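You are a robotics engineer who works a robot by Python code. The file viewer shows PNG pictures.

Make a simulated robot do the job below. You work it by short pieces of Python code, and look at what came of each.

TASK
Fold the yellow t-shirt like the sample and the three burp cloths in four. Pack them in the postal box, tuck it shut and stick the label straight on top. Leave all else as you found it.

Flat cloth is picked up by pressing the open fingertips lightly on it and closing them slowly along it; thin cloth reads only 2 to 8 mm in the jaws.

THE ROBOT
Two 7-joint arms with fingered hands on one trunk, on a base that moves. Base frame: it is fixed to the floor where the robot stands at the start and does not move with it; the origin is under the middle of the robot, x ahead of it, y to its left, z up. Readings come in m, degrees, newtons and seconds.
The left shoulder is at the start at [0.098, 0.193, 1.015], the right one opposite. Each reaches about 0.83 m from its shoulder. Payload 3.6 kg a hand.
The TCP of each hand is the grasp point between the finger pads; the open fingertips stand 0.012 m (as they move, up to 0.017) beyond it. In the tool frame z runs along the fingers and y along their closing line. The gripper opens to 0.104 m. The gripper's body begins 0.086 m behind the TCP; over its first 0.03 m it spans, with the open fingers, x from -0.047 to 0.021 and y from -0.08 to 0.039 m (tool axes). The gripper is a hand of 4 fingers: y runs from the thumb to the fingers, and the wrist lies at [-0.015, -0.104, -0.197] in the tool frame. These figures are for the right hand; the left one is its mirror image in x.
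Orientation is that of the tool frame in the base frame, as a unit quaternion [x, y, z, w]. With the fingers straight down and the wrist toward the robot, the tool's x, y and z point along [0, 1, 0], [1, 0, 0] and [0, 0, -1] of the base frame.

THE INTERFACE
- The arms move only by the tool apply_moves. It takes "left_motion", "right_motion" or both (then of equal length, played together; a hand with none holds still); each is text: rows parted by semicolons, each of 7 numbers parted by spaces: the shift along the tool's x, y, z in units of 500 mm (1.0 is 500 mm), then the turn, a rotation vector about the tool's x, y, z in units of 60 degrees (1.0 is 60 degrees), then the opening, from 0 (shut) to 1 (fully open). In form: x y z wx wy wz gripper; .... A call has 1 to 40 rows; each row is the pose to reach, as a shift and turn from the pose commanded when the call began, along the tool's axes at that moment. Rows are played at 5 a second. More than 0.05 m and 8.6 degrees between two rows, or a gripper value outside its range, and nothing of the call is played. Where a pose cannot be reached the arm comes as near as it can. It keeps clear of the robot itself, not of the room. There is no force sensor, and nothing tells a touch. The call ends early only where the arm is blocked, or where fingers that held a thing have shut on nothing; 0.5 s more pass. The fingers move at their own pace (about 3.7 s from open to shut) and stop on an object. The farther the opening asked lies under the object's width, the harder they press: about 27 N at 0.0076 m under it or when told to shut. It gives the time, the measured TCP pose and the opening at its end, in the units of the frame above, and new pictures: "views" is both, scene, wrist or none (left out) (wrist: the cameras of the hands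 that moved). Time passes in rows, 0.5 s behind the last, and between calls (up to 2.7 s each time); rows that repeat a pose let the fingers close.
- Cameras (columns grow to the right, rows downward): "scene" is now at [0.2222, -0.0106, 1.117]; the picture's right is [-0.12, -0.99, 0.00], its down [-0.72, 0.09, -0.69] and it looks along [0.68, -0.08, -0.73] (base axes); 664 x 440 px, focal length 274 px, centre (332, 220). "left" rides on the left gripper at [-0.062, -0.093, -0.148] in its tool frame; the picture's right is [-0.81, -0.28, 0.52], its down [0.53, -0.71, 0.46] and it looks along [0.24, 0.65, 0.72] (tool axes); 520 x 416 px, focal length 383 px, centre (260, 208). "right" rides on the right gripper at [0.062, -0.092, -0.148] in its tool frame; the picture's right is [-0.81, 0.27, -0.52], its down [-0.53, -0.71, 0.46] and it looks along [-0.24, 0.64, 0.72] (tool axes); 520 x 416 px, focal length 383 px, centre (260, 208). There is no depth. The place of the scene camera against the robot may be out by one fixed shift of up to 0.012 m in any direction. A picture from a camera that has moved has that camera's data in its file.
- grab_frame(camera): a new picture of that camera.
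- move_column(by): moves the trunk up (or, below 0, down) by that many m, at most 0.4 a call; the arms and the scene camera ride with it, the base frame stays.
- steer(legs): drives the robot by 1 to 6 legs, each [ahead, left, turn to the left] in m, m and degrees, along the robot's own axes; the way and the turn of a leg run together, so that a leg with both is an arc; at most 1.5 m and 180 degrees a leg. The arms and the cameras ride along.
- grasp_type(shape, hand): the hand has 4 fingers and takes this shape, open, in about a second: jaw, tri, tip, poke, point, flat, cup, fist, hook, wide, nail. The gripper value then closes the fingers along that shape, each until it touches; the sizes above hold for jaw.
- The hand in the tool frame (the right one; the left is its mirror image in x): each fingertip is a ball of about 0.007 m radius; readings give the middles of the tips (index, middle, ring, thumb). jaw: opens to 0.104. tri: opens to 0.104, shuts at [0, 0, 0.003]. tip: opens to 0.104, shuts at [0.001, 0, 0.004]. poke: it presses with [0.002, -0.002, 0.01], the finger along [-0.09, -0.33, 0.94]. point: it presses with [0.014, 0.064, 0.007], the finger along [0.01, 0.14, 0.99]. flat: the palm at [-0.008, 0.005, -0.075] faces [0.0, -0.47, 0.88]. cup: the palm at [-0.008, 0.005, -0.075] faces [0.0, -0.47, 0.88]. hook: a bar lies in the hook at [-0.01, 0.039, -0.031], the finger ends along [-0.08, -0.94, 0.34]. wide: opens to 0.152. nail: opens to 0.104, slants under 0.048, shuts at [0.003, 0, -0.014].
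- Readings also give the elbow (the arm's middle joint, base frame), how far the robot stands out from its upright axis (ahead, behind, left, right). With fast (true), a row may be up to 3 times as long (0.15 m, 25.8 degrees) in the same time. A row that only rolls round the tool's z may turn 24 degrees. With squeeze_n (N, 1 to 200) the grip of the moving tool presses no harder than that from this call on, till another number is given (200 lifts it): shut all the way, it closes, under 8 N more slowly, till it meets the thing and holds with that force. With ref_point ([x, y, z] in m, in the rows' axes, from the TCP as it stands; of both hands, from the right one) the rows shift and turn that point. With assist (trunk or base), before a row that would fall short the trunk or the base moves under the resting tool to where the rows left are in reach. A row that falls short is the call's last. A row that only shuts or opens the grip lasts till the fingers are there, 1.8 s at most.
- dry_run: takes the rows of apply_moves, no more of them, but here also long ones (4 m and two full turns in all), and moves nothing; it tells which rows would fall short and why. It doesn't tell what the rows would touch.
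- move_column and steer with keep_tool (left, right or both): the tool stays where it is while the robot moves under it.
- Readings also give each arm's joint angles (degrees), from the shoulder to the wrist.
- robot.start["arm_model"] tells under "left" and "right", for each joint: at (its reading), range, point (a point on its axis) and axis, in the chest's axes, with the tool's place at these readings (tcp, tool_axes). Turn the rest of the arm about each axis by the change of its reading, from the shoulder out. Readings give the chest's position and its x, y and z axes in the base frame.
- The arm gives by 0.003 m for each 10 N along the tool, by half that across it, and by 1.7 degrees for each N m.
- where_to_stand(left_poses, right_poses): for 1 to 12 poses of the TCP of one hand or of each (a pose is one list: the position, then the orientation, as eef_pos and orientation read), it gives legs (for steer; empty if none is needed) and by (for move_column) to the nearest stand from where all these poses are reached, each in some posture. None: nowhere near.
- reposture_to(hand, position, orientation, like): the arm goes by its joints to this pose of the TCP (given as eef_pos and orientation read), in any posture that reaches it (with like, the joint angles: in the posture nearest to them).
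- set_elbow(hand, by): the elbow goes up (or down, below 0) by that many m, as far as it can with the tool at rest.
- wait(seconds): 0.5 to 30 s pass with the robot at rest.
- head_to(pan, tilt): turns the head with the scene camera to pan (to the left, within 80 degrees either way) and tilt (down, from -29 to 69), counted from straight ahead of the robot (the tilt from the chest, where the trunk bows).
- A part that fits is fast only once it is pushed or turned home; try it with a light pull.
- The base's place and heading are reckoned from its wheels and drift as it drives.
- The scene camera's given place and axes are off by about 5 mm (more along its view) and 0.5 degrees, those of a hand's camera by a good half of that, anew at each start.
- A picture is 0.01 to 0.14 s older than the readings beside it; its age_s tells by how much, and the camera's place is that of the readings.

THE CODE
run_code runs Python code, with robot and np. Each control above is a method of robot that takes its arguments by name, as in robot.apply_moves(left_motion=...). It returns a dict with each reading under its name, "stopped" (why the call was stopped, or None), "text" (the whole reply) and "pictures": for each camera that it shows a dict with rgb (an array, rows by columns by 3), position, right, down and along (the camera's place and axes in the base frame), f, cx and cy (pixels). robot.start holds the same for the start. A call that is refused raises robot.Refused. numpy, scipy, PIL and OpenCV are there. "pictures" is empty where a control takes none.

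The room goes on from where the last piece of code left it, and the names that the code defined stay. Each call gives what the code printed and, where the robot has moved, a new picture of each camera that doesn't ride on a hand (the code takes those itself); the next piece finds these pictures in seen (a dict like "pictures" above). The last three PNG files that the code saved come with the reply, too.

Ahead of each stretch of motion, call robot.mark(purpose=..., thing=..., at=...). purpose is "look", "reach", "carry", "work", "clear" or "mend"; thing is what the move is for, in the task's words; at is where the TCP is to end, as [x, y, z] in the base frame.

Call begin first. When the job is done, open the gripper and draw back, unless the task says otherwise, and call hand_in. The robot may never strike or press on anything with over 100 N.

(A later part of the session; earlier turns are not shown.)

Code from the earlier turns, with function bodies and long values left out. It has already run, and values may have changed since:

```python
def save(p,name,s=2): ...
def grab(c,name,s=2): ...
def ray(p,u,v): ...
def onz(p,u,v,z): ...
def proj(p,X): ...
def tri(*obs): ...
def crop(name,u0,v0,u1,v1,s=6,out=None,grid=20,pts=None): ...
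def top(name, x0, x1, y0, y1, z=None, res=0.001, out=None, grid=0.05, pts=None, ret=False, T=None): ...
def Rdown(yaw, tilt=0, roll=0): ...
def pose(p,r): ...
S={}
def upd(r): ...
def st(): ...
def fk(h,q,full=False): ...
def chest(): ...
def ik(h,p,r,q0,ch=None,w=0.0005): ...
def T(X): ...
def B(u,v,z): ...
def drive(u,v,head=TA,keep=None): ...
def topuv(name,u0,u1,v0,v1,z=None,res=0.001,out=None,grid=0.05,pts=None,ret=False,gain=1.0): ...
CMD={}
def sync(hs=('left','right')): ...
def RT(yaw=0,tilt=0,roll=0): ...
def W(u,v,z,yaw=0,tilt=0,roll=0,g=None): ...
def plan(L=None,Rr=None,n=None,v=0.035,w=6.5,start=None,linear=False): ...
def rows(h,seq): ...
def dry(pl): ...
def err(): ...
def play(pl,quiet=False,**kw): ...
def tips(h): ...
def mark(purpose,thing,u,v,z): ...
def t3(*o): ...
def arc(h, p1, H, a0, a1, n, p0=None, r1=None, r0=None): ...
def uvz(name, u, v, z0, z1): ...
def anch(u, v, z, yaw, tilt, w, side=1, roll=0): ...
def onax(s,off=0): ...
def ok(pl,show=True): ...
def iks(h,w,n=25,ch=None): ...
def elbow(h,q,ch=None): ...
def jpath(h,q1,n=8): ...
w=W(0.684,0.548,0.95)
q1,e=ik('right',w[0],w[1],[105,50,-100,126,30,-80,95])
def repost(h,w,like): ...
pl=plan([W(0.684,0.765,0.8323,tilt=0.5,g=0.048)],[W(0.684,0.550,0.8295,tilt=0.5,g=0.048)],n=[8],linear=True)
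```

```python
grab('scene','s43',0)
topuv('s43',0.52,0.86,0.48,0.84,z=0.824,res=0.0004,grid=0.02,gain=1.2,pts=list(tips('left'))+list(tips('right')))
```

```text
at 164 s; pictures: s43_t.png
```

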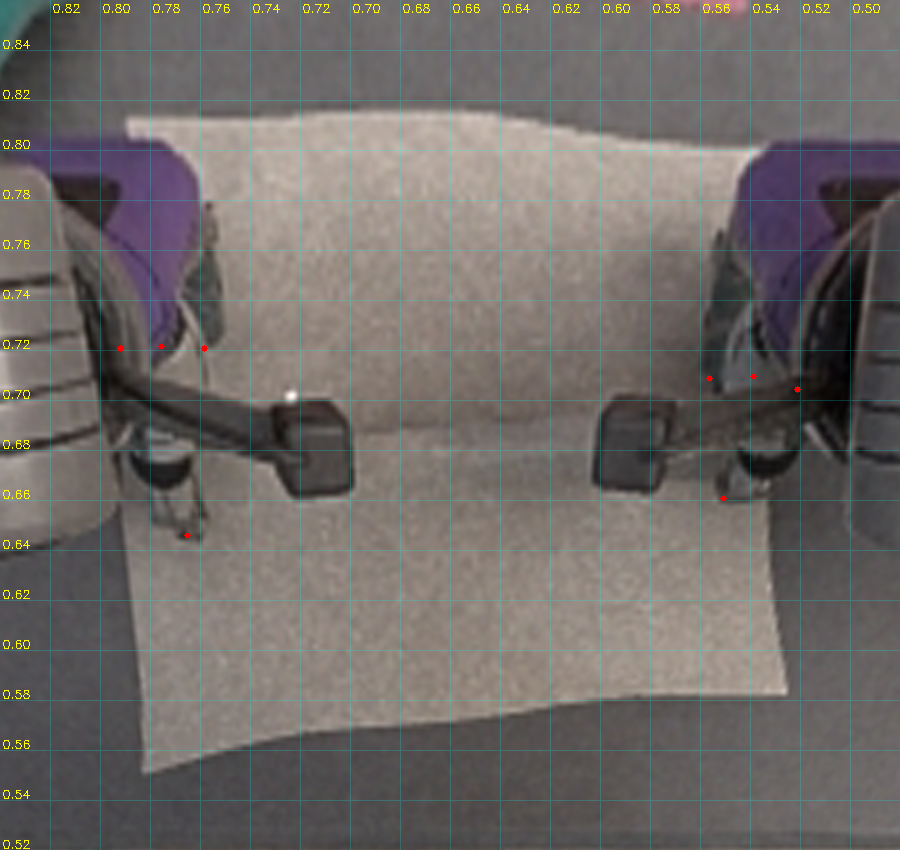

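```python
CMD['left'][2]=0.058/0.104; CMD['right'][2]=0.037/0.104
mark('reach','burp cloth',0.684,0.765,0.8295)
pl=plan([W(0.684,0.765,0.8295,tilt=0.5,g=0.058),W(0.684,0.765,0.8295,tilt=0.5,g=0.0)],[W(0.689,0.550,0.8305,tilt=0.5,g=0.037),W(0.689,0.550,0.8295,tilt=0.5,g=0.0)],n=[2,12],linear=True)
play(pl); print(S['left_fingertips'],S['right_fingertips']); grab('left','l44a',1)
mark('work','burp cloth',0.684,0.762,0.87)
pl=plan([W(0.685,0.764,0.875)],[W(0.687,0.551,0.875)],n=[4])
play(pl); print(S['left_fingertips'],S['right_fingertips'])
grab('left','l44');grab('right','r44')
```

```text
["left joints allow a turn about the tool's z of: [60.0, -90.0]", "right joints allow a turn about the tool's z of: [90.0, -60.0]"]
rows 14 clock 168.2
left at [0.6837 0.765  0.8307] off mm [-0.3  0.   1.2] deg 0.37 w 0.0081 jaw q [76.6, 46.5, -88.1, 125.5, 16.5, -79.6, 85.8]
right at [0.6895 0.5502 0.8312] off mm [0.5 0.2 1.7] deg 0.61 w 0.0096 jaw q [90.1, 45.9, -103.0, 124.7, 19.1, -75.6, 94.4]
[[-0.0059, 0.0081, 0.0017], [0.0107, 0.0085, 0.0016], [0.0272, 0.0077, 0.0001], [0.0003, 0.0006, -0.0007]] [[0.0061, 0.0093, 0.0031], [-0.011, 0.0105, 0.0031], [-0.0282, 0.0063, 0.0004], [0.0011, -0.0036, -0.0001]]
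STOPPED stopped in row 4 (left hand): the held thing left the tool; the commanded pose is now the measured one
clock: 169.7
left_eef_pos: [0.5821, 0.8451, 0.8749]
left_orientation: [0.661, 0.75, -0.001, 0.002]
left_width: 0.0
left_shape: jaw
left_fingertips: [[-0.0062, 0.0061, 0.0035], [0.0103, 0.0042, 0.0037], [0.0269, 0.0043, -0.0001], [-0.0001, -0.0026, 0.0011]]
left_joint angles: [80.3, 47.3, -84.1, 130.1, 23.7, -84.8, 83.6]
left_elbow: [0.375, 1.118, 1.087]
right_eef_pos: [0.611, 0.6333, 0.8745]
right_orientation: [0.659, 0.752, 0.001, 0.001]
right_width: 0.004
right_shape: jaw
right_fingertips: [[0.0059, 0.0108, 0.0043], [-0.0108, 0.0067, 0.0028], [-0.0285, 0.005, 0.0001], [0.0017, -0.0024, 0.000
rows 4 clock 169.7
left at [0.6848 0.7643 0.8749] off mm [0. 0. 0.] deg 0.0 w 0.0 jaw q [80.3, 47.3, -84.1, 130.1, 23.7, -84.8, 83.6]
right at [0.6865 0.5505 0.8745] off mm [0. 0. 0.] deg 0.0 w 0.004 jaw q [94.9, 47.5, -100.3, 129.9, 26.3, -79.6, 92.5]
[[-0.0062, 0.0061, 0.0035], [0.0103, 0.0042, 0.0037], [0.0269, 0.0043, -0.0001], [-0.0001, -0.0026, 0.0011]] [[0.0059, 0.0108, 0.0043], [-0.0108, 0.0067, 0.0028], [-0.0285, 0.005, 0.0001], [0.0017, -0.0024, 0.0008]]
at 170 s; pictures: scene, l44a.png, l44.png, r44.png
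```

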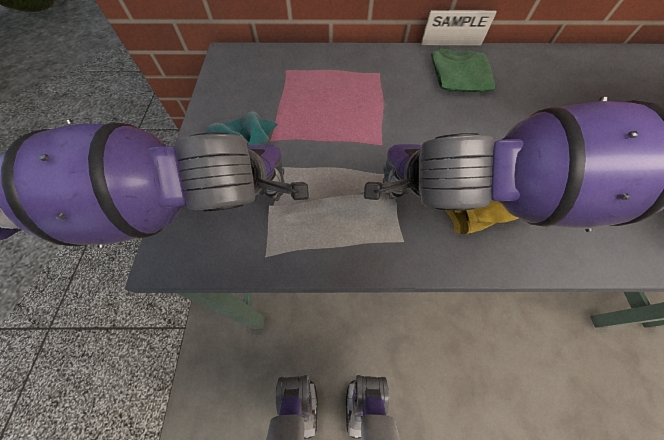

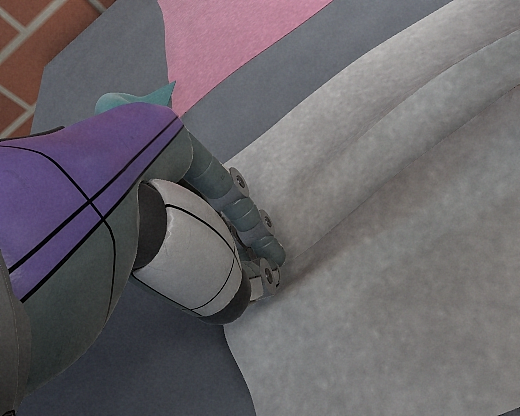

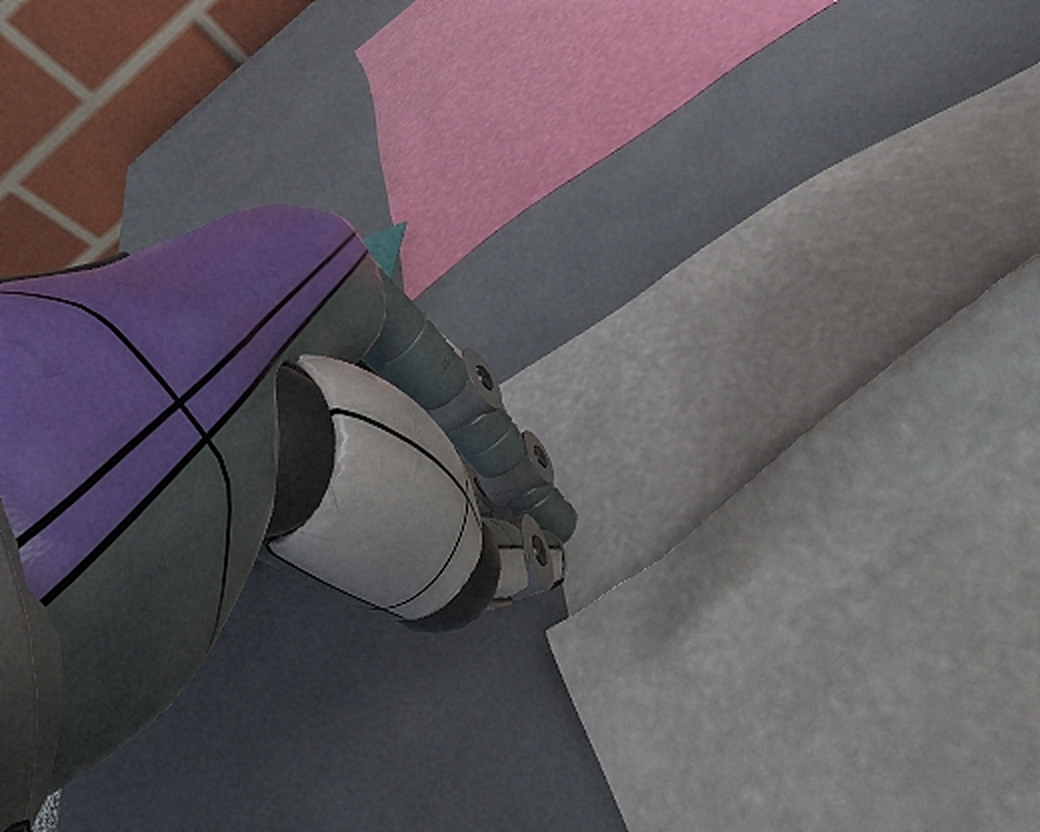

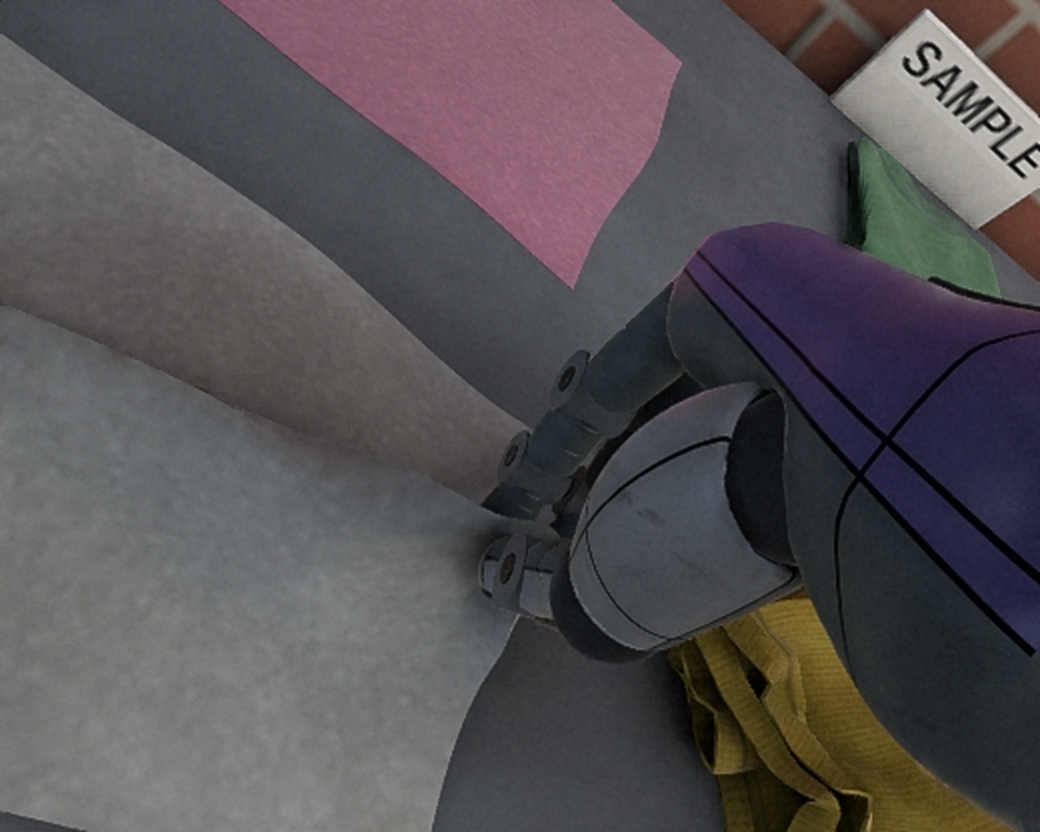

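```python
grab('scene','s44',0)
crop('s44',245,155,345,265,9,grid=10)
for z in (0.835,0.845,0.855): print(z,T(onz('l44',274,315,z)),T(onz('l44',330,277,z)))
print(T(onz('l44',314,416,0.824)),T(onz('l44',250,192,0.824)), T(onz('s44',265.5,255,0.824)),T(onz('s44',300,168,0.824)))
```

```text
0.835 [0.6859 0.7806 0.835 ] [0.6891 0.7421 0.835 ]
0.845 [0.6809 0.7765 0.845 ] [0.6839 0.74   0.845 ]
0.855 [0.6759 0.7724 0.855 ] [0.6787 0.7379 0.855 ]
[0.6332 0.7821 0.824 ] [0.7884 0.7717 0.824 ] [0.5889 0.7813 0.824 ] [0.7903 0.7282 0.824 ]
at 170 s; pictures: s44_c.png
```

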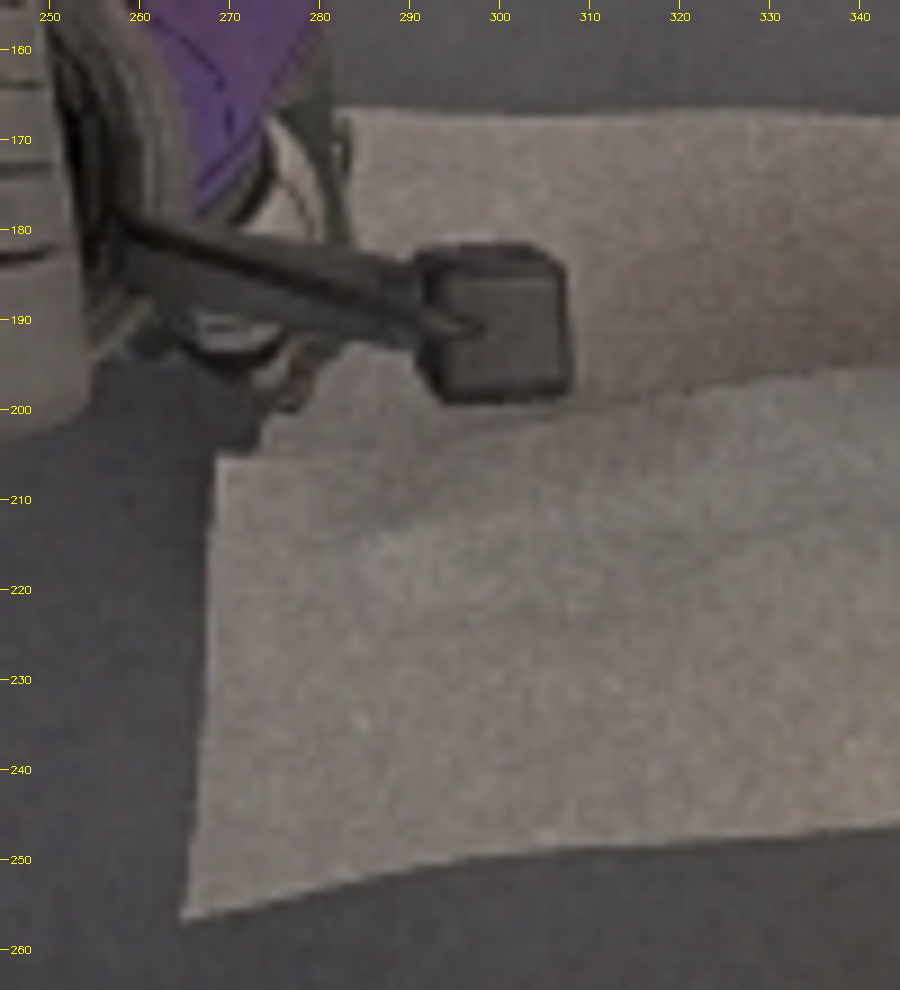

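```python
mark('mend','burp cloth',0.688,0.753,0.830)
pl=plan([W(0.687,0.755,0.868,g=0.052),W(0.688,0.753,0.845,tilt=1,g=0.064),W(0.688,0.753,0.830,tilt=1,g=0.064)],[W(0.688,0.551,0.865),W(0.688,0.551,0.852),None],n=[9,3,3])
play(pl); grab('left','l45a',1)
pl=plan([W(0.688,0.753,0.830,tilt=1,g=0.016),W(0.688,0.753,0.8325,tilt=1,g=0.0)],None,n=[12,4],linear=True)
play(pl); print(S['left_fingertips'],S['right_fingertips'])
grab('left','l45')
```

```text
["left joints allow a turn about the tool's z of: [70.0, -90.0]", "right joints allow a turn about the tool's z of: [90.0, -60.0]"]
rows 15 clock 173.9
left at [0.6885 0.7524 0.8322] off mm [ 0.5 -0.6  2.2] deg 0.24 w 0.0624 jaw q [75.5, 43.9, -86.3, 124.2, 16.3, -81.2, 84.8]
right at [0.688  0.5505 0.8524] off mm [ 0.  -0.5  0.4] deg 0.29 w 0.0037 jaw q [92.1, 46.7, -101.2, 127.2, 23.0, -77.6, 92.9]
["left joints allow a turn about the tool's z of: [70.0, -90.0]"]
rows 16 clock 179.8
left at [0.6881 0.7525 0.8328] off mm [ 0.1 -0.5  0.3] deg 0.24 w 0.01 jaw q [75.4, 43.9, -86.3, 124.4, 16.2, -81.4, 84.9]
right at [0.6881 0.5506 0.8525] off mm [ 0.1 -0.4  0.5] deg 0.29 w 0.0037 jaw q [92.1, 46.7, -101.2, 127.2, 23.0, -77.6, 92.9]
[[-0.0051, 0.0116, 0.0033], [0.0104, 0.0126, 0.0031], [0.0282, 0.0094, 0.001], [-0.0009, -0.0041, 0.0]] [[0.0064, 0.0101, 0.004], [-0.0108, 0.0067, 0.0028], [-0.0283, 0.005, -0.0007], [0.0017, -0.0024, 0.0008]]
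at 180 s; pictures: scene, l45a.png, l45.png
```

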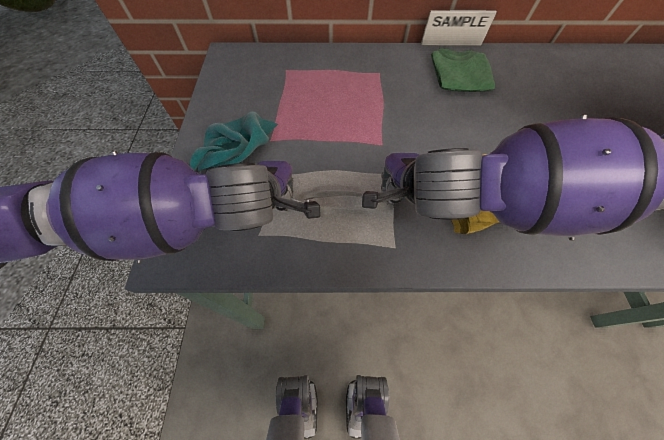

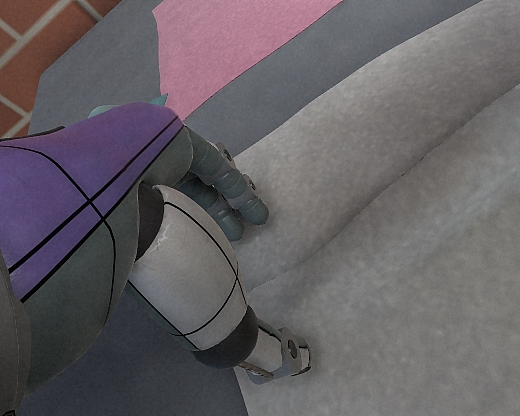

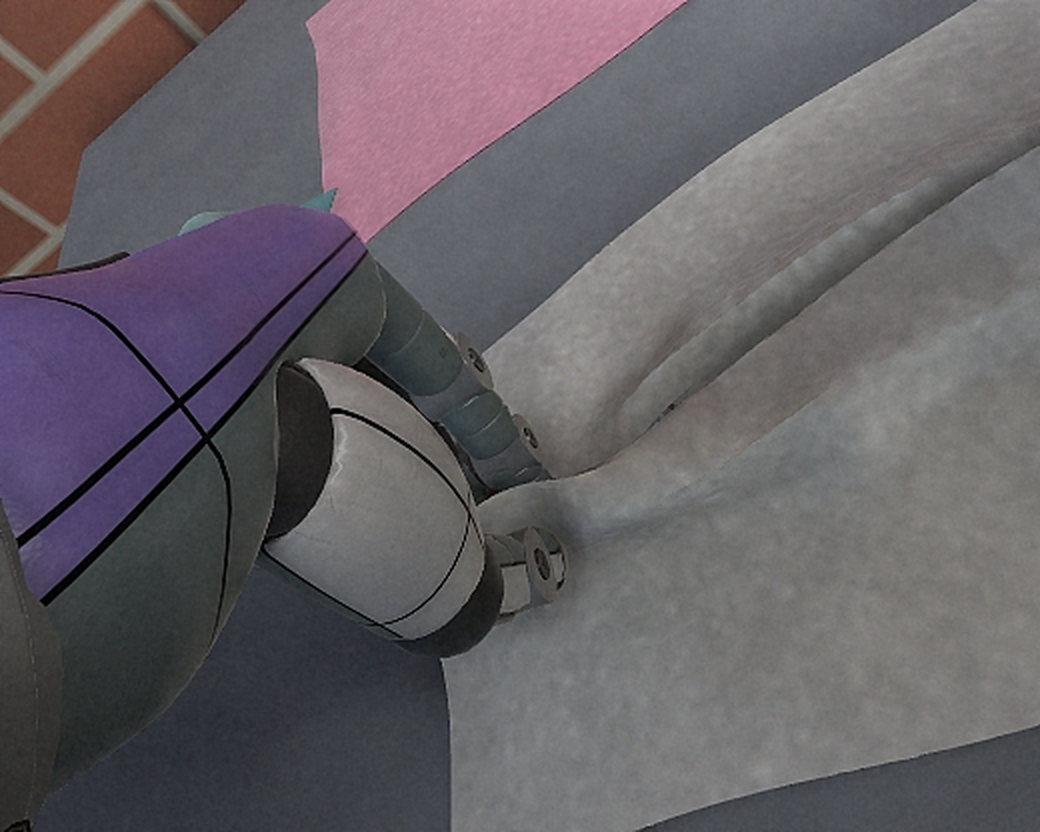

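```python
mark('work','burp cloth',0.675,0.757,0.965)
pl=plan([W(0.688,0.754,0.87),W(0.675,0.757,0.965)],[W(0.688,0.551,0.872),W(0.675,0.549,0.965)],n=[4,7])
if ok(pl): play(pl)
print(S['left_fingertips'],S['right_fingertips'])
grab('left','l46');grab('right','r46');grab('scene','s46',2)
```

```text
["left joints allow a turn about the tool's z of: [250.0, -80.0]", "right joints allow a turn about the tool's z of: [80.0, -250.0]"]
rows 11 clock 182.5
left at [0.6751 0.7568 0.9651] off mm [ 0.1 -0.2  0.1] deg 0.28 w 0.0095 jaw q [89.3, 46.1, -75.9, 138.2, 38.1, -96.7, 83.2]
right at [0.6746 0.5488 0.9646] off mm [-0.4 -0.2 -0.4] deg 0.44 w 0.0037 jaw q [105.2, 50.1, -93.1, 139.0, 41.6, -87.6, 90.5]
[[-0.0048, 0.0122, 0.0039], [0.0102, 0.011, 0.0029], [0.0281, 0.0078, 0.0012], [-0.0009, -0.0041, 0.0]] [[0.0064, 0.0101, 0.004], [-0.0108, 0.0067, 0.0028], [-0.0283, 0.005, -0.0007], [0.0017, -0.0024, 0.0008]]
at 183 s; pictures: scene, l46.png, r46.png, s46.png
```

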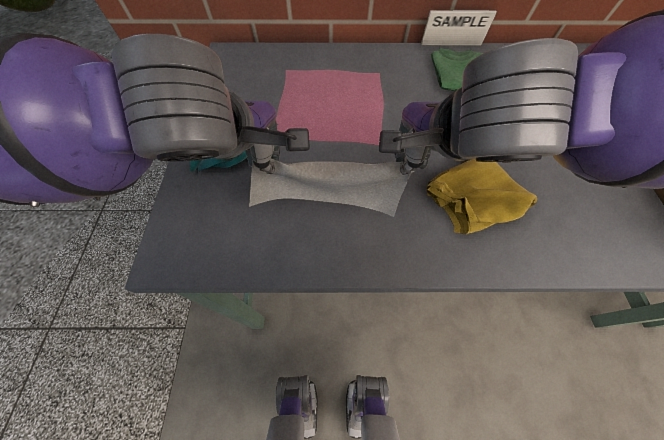

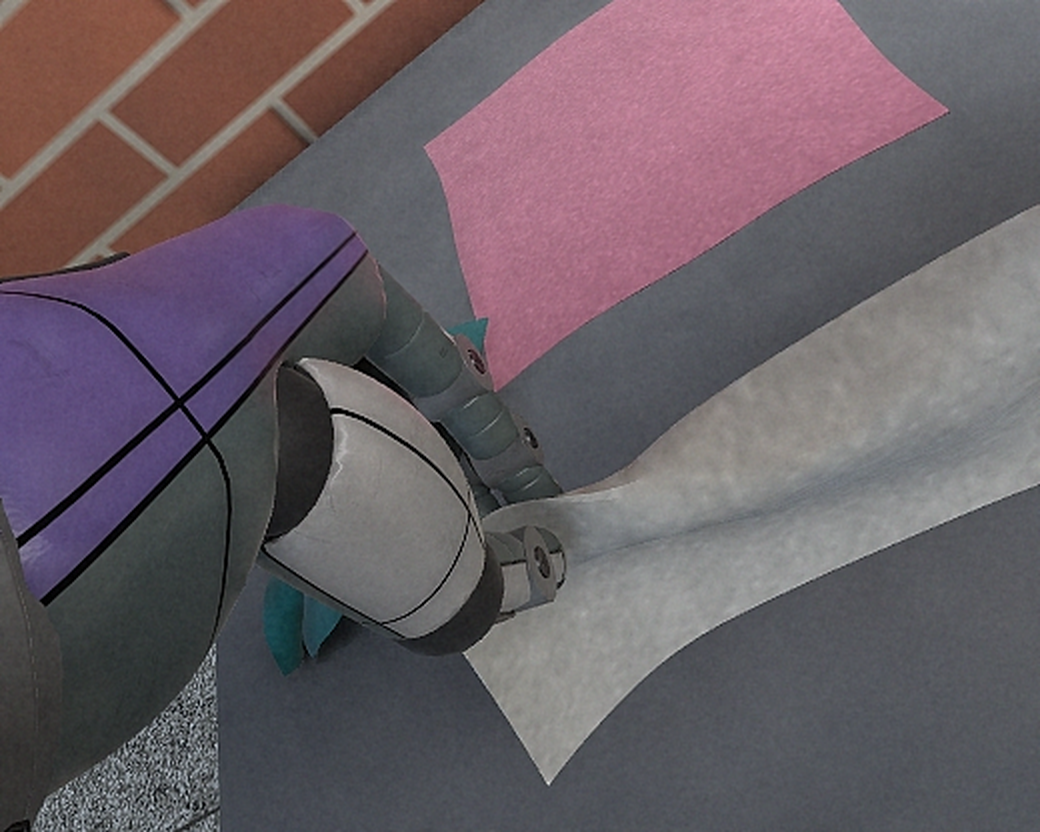

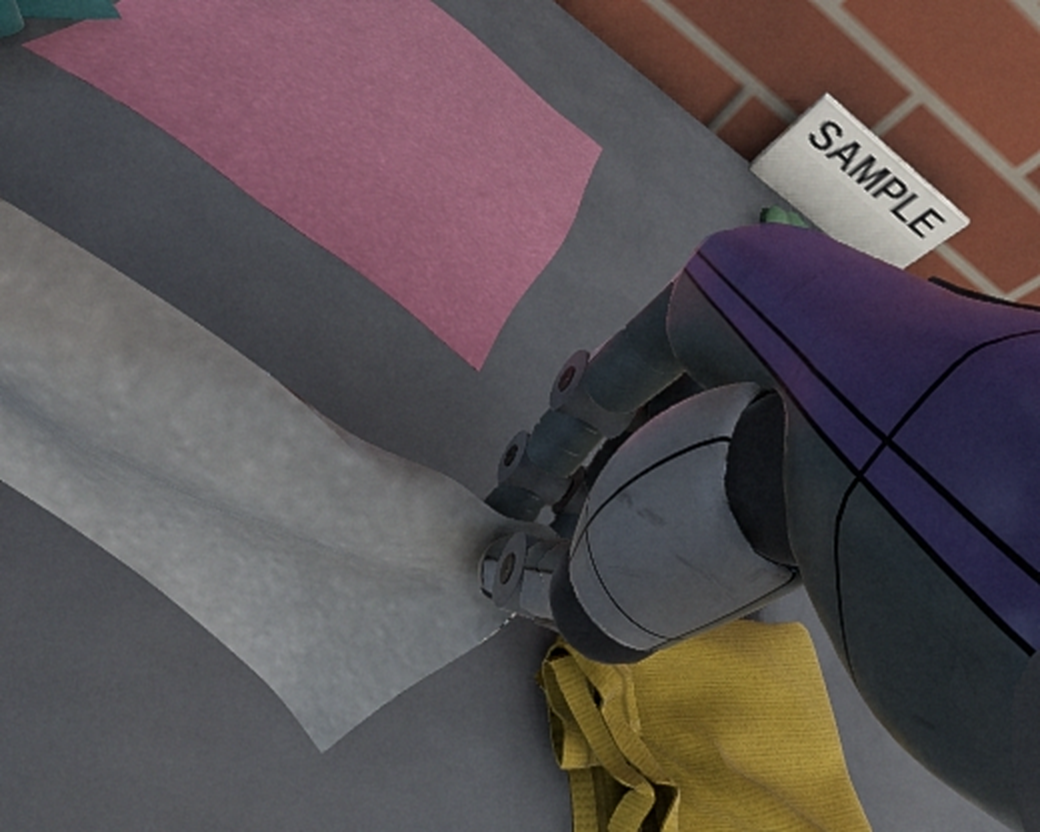

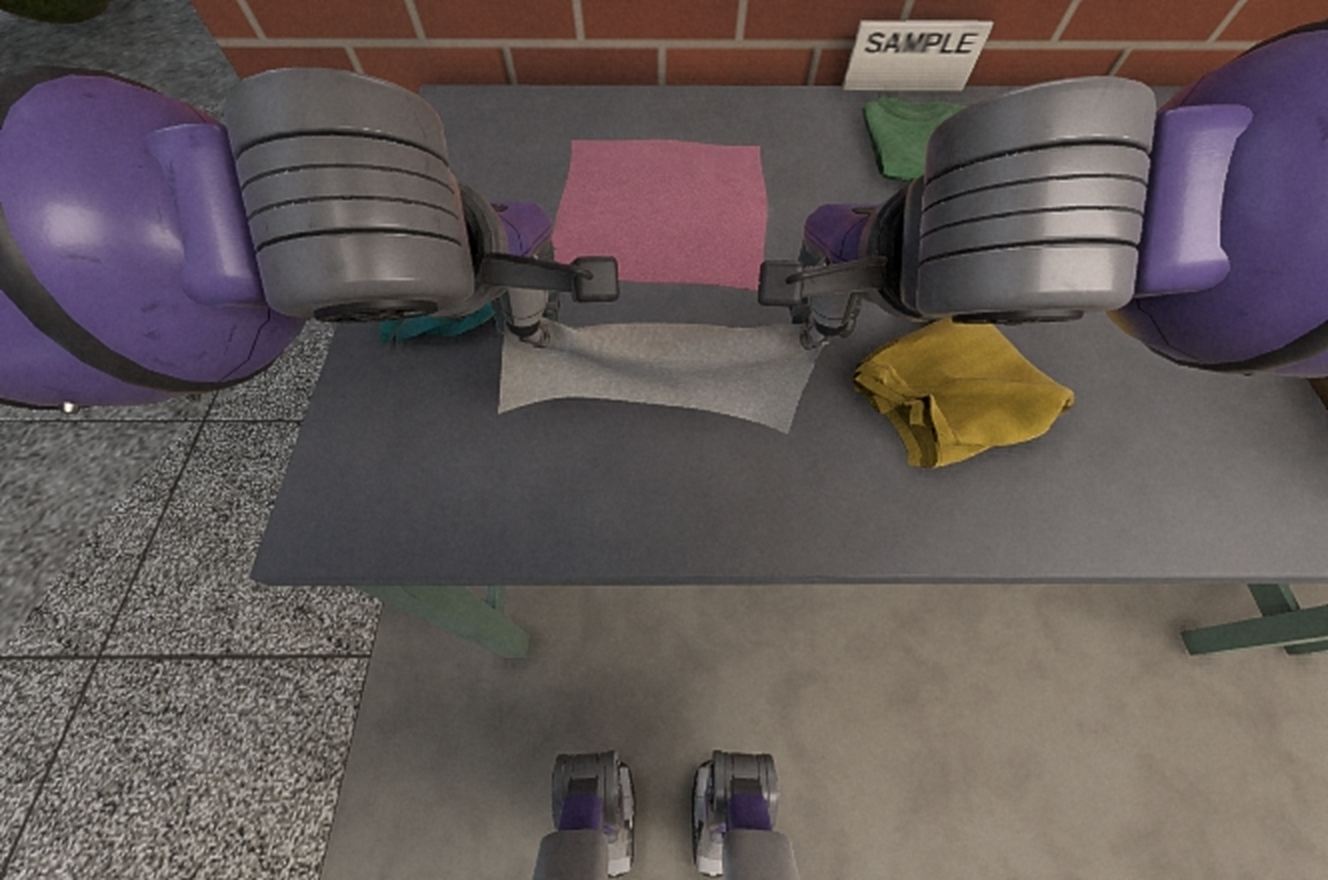

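```python
print(t3(('l46',274,392.5),('s46',249.5,206.5)),t3(('r46',161.5,375.5),('s46',394,216.5)))
```

```text
(array([0.646 , 0.7978, 0.9026]), [0.0001, 0.0001]) (array([0.6415, 0.5496, 0.8741]), [0.0005, 0.0005])
at 183 s; pictures: none, as the robot has not moved
```

```python
mark('work','burp cloth',0.775,0.757,0.84)
pl=plan([W(0.668,0.757,0.925),W(0.712,0.757,0.902,tilt=-6),W(0.755,0.757,0.868,tilt=-16),W(0.780,0.757,0.841,tilt=-24)],
        [W(0.668,0.549,0.935),W(0.712,0.549,0.912,tilt=-6),W(0.755,0.549,0.875,tilt=-16),W(0.785,0.549,0.841,tilt=-24)],n=[3,4,4,4])
if ok(pl): play(pl)
grab('scene','s47a',2)
mark('clear','burp cloth',0.82,0.757,0.89)
pl=plan([W(0.786,0.757,0.843,tilt=-24,g=0.03),W(0.815,0.757,0.862,tilt=-20,g=0.04),W(0.825,0.765,0.90,tilt=-8,g=0.05)],
        [W(0.791,0.549,0.843,tilt=-24,g=0.03),W(0.820,0.549,0.862,tilt=-20,g=0.04),W(0.825,0.541,0.90,tilt=-8,g=0.05)],n=[6,3,3])
if ok(pl): play(pl)
grab('left','l47',1);grab('right','r47',0);grab('scene','s47',0)
topuv('s47',0.60,0.90,0.48,0.84,z=0.828,res=0.0004,grid=0.02,gain=1.2)
```

```text
["left joints allow a turn about the tool's z of: [90.0, -90.0]", "right joints allow a turn about the tool's z of: [90.0, -90.0]"]
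rows 15 clock 186.9
left at [0.7798 0.7569 0.8413] off mm [-0.2 -0.1  0.3] deg 0.18 w 0.0095 jaw q [87.6, 31.0, -78.1, 86.4, 57.1, -78.5, 55.3]
right at [0.7846 0.5492 0.8415] off mm [-0.4  0.2  0.5] deg 0.51 w 0.0037 jaw q [97.8, 32.8, -93.3, 85.7, 65.6, -69.5, 58.1]
["left joints allow a turn about the tool's z of: [110.0, -110.0]", "right joints allow a turn about the tool's z of: [110.0, -110.0]"]
rows 12 clock 190.4
left at [0.8255 0.765  0.9   ] off mm [0.5 0.  0. ] deg 0.2 w 0.0479 jaw q [91.3, 35.2, -77.4, 95.0, 46.4, -75.5, 60.8]
right at [0.8256 0.5408 0.9005] off mm [ 0.6 -0.2  0.5] deg 0.05 w 0.0486 jaw q [102.6, 37.7, -92.9, 95.2, 53.4, -67.2, 65.9]
at 190 s; pictures: scene, s47a.png, l47.png, s47_t.png
```

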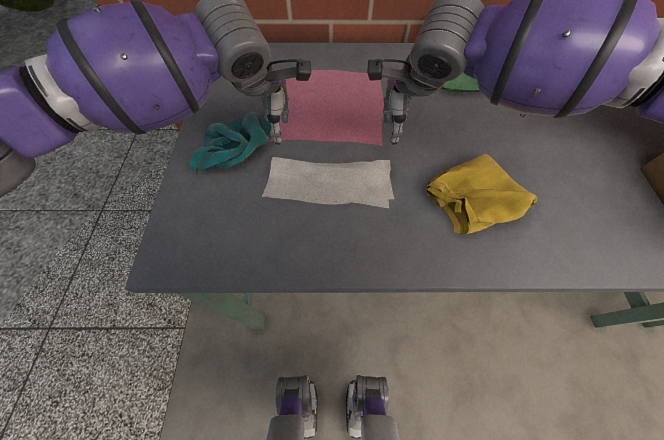

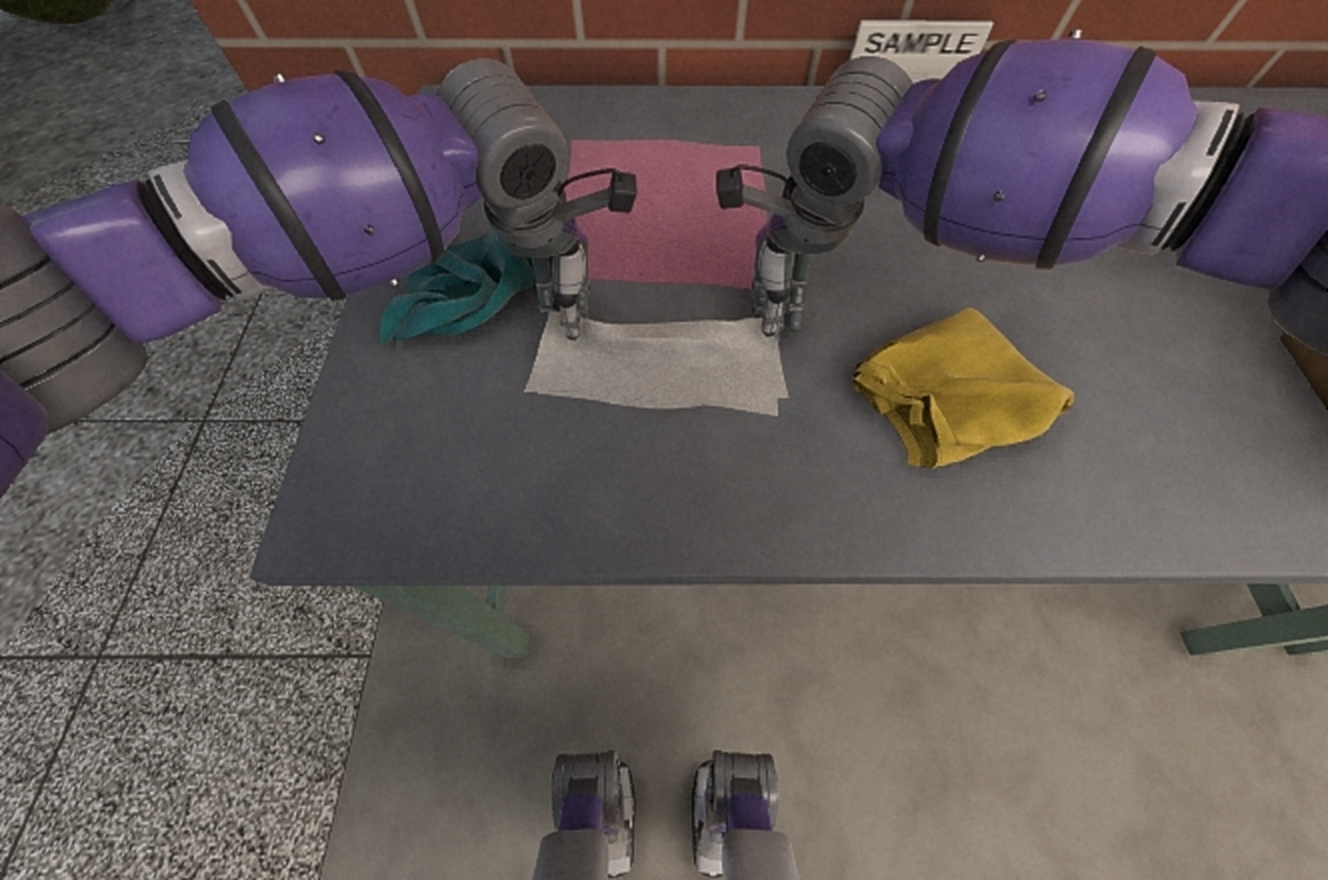

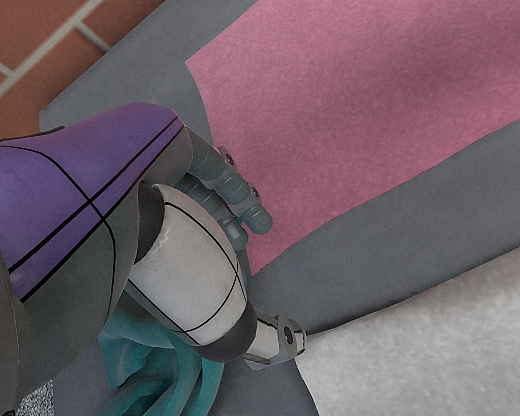

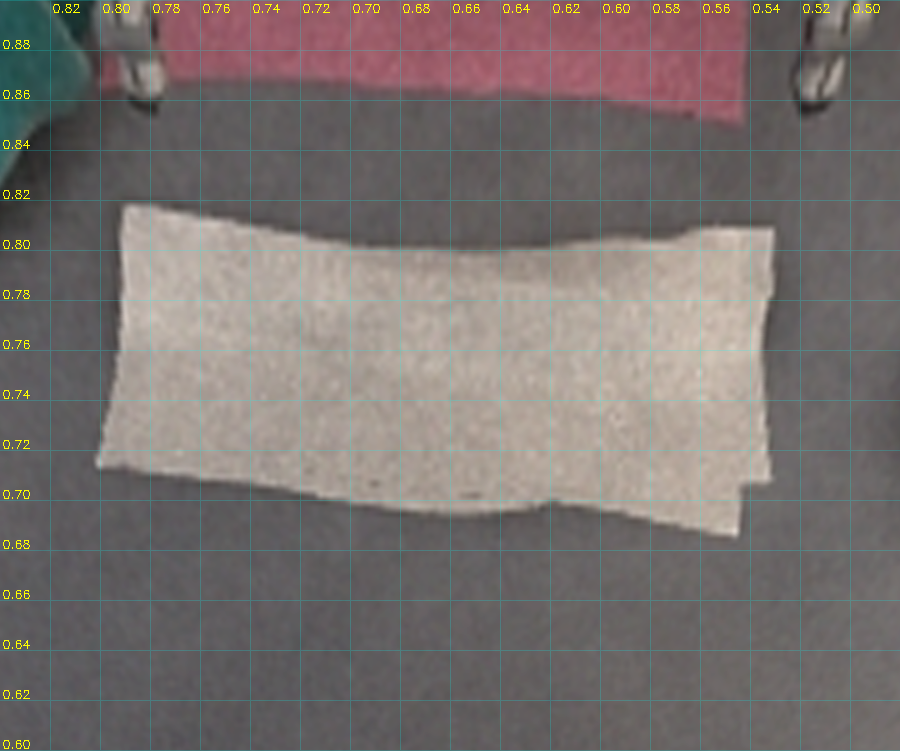

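```python
crop('s47',250,145,405,220,8,grid=10)
crop('r47',0,200,320,416,4)
crop('l47',260,220,520,416,4)
```

```text
at 190 s; pictures: s47_c.png, r47_c.png, l47_c.png
```

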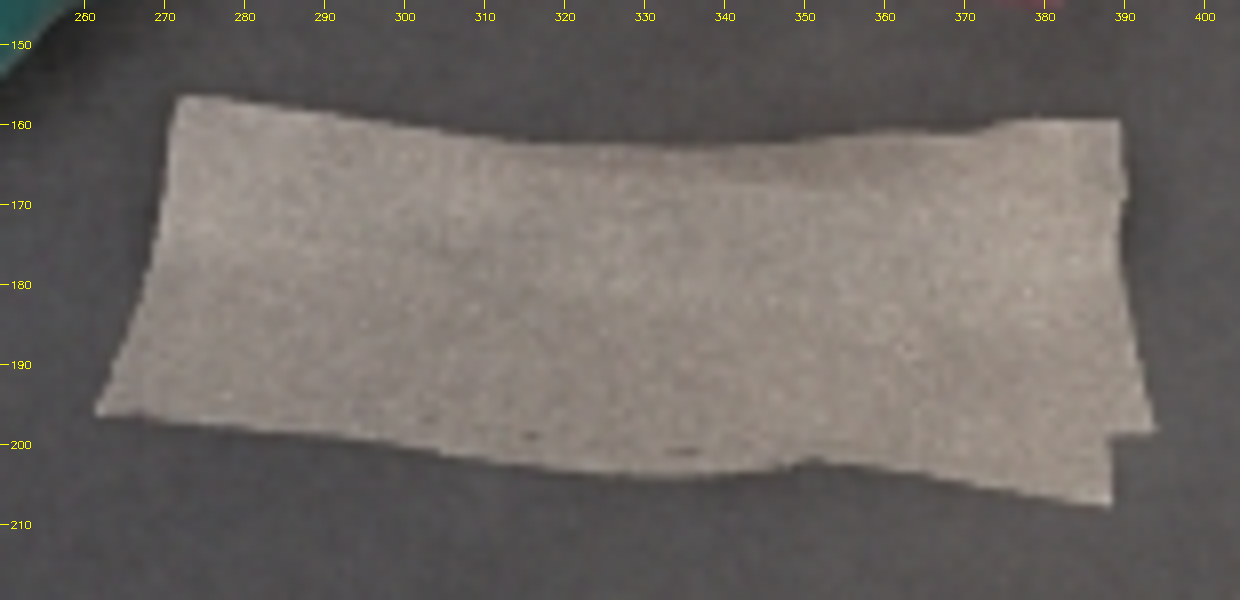

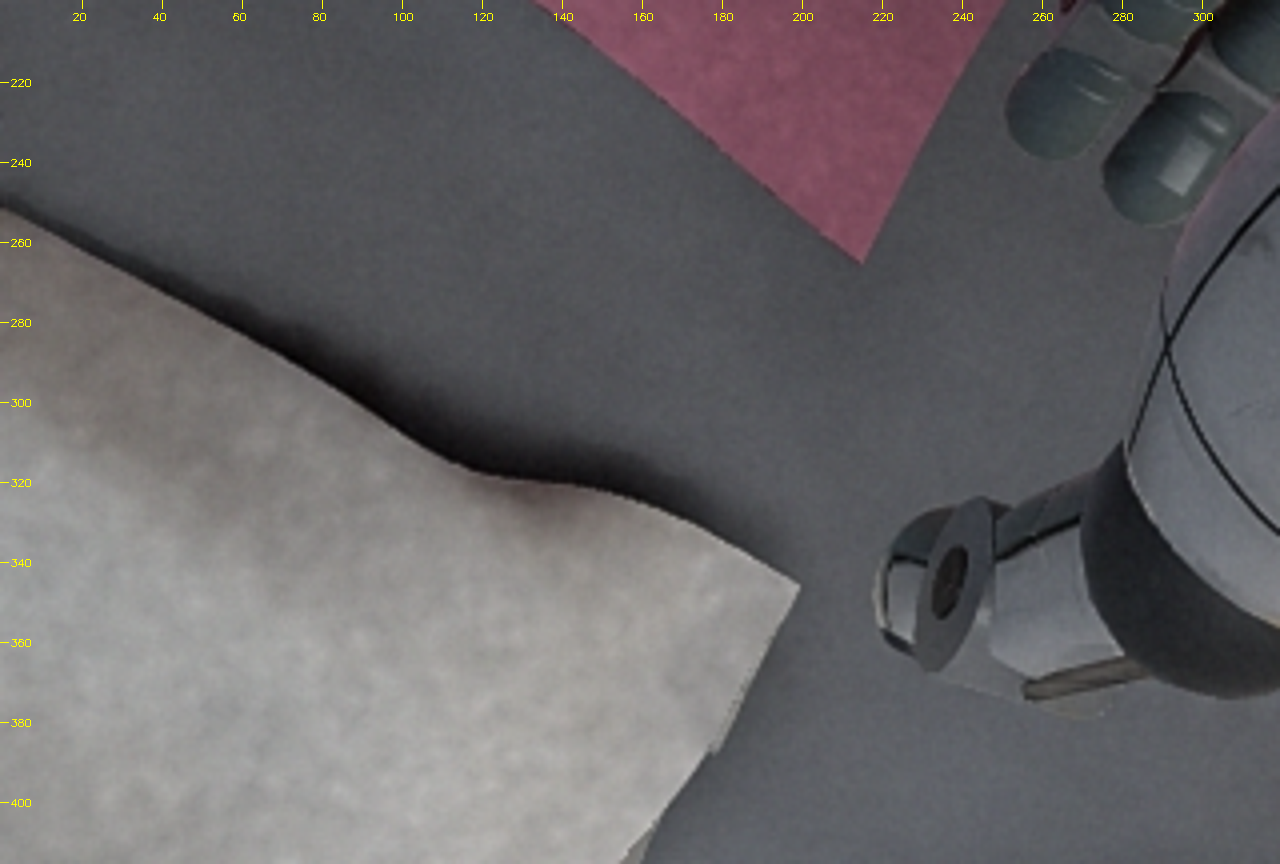

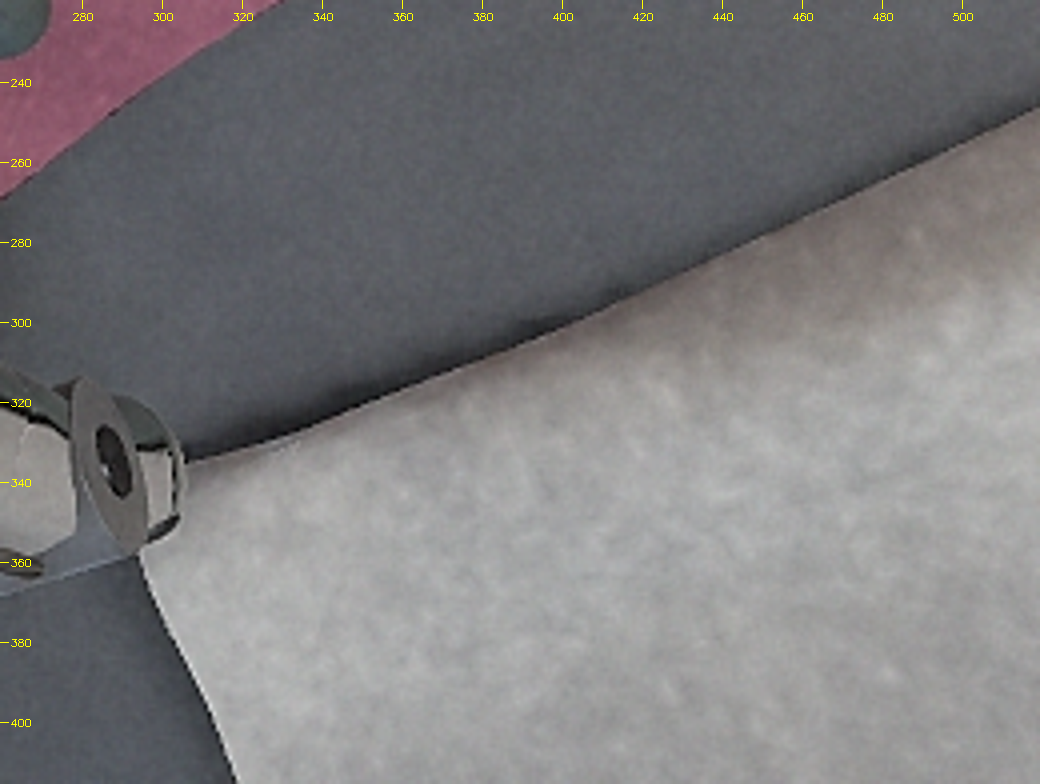

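```python
mark('reach','burp cloth',0.775,0.80,0.895)
pl=plan([W(0.775,0.81,0.895,yaw=-85,tilt=15,g=0.05)],[W(0.775,0.52,0.895,yaw=85,tilt=15,g=0.05)],n=[13])
if ok(pl): play(pl)
grab('left','l48');grab('right','r48');grab('scene','s48',0)
```

```text
["left joints allow a turn about the tool's z of: [120.0, -40.0]", "right joints allow a turn about the tool's z of: [30.0, -120.0]"]
rows 13 clock 193.4
left at [0.7752 0.8101 0.8949] off mm [ 0.2  0.1 -0.1] deg 0.39 w 0.0479 jaw q [79.2, 48.8, -64.2, 80.0, 118.2, -61.6, -73.4]
right at [0.7753 0.52   0.8951] off mm [0.3 0.  0.1] deg 0.5 w 0.0488 jaw q [87.0, 49.7, -77.0, 80.9, 125.4, -55.5, -75.8]
at 193 s; pictures: scene, l48.png, r48.png
```

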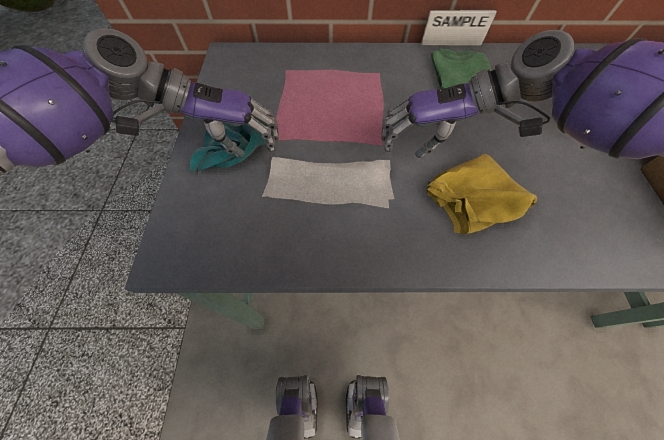

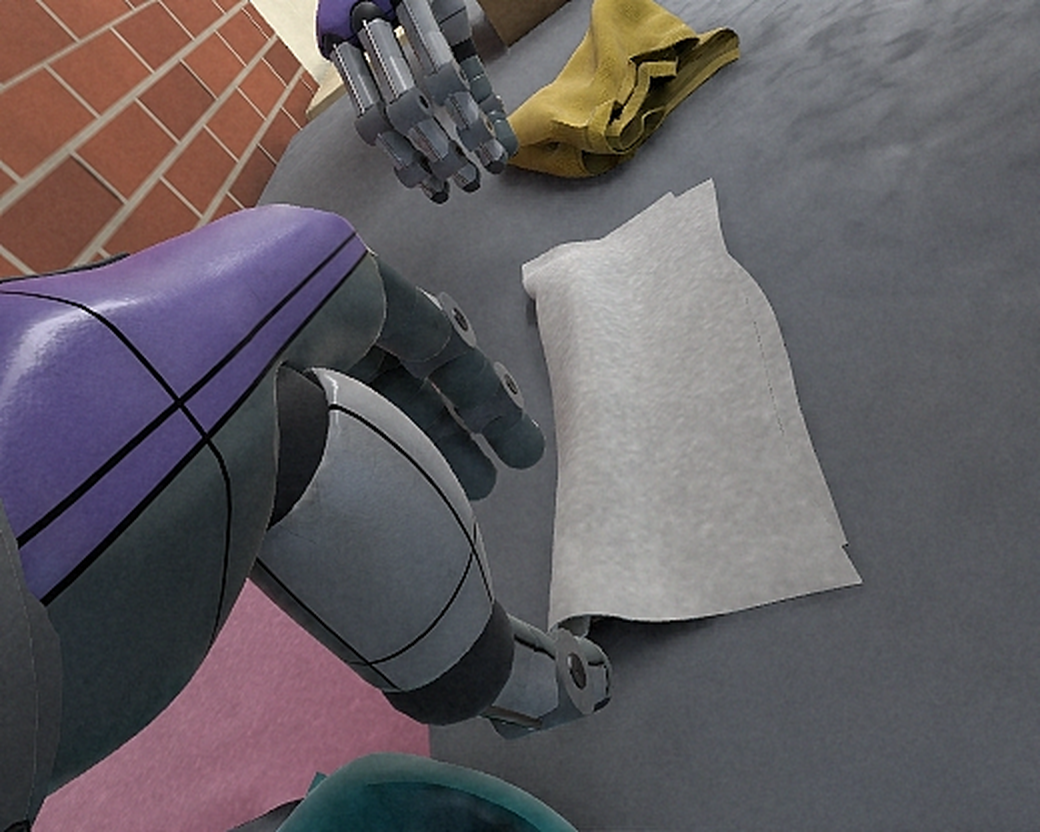

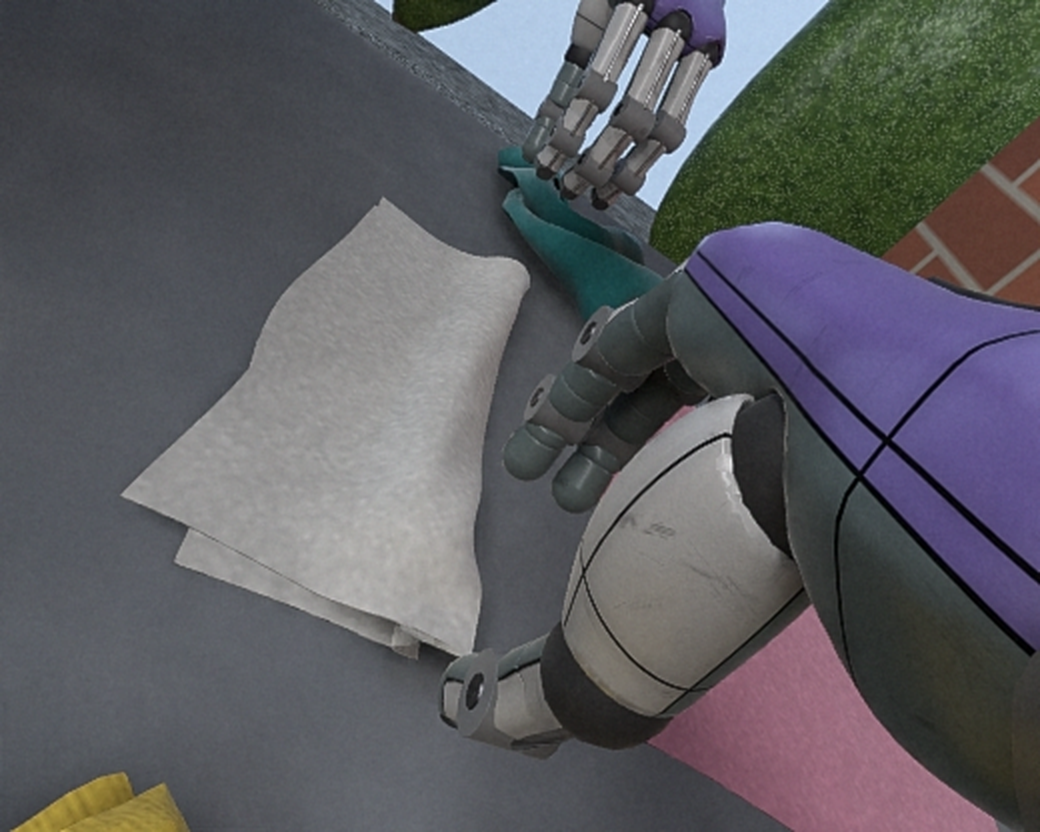

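```python
crop('l48',260,280,350,340,12,grid=10)
crop('r48',160,290,260,350,12,grid=10)
print(t3(('l48',262,133),('r48',236,326),('s48',389.5,159.5)))
print(t3(('l48',276,313),('r48',263,135),('s48',272,157)))
```

```text
(array([0.7971, 0.5356, 0.8388]), [0.0035, 0.0006, 0.0031])
(array([0.8006, 0.7857, 0.8431]), [0.0021, 0.0016, 0.0034])
at 193 s; pictures: l48_c.png, r48_c.png
```

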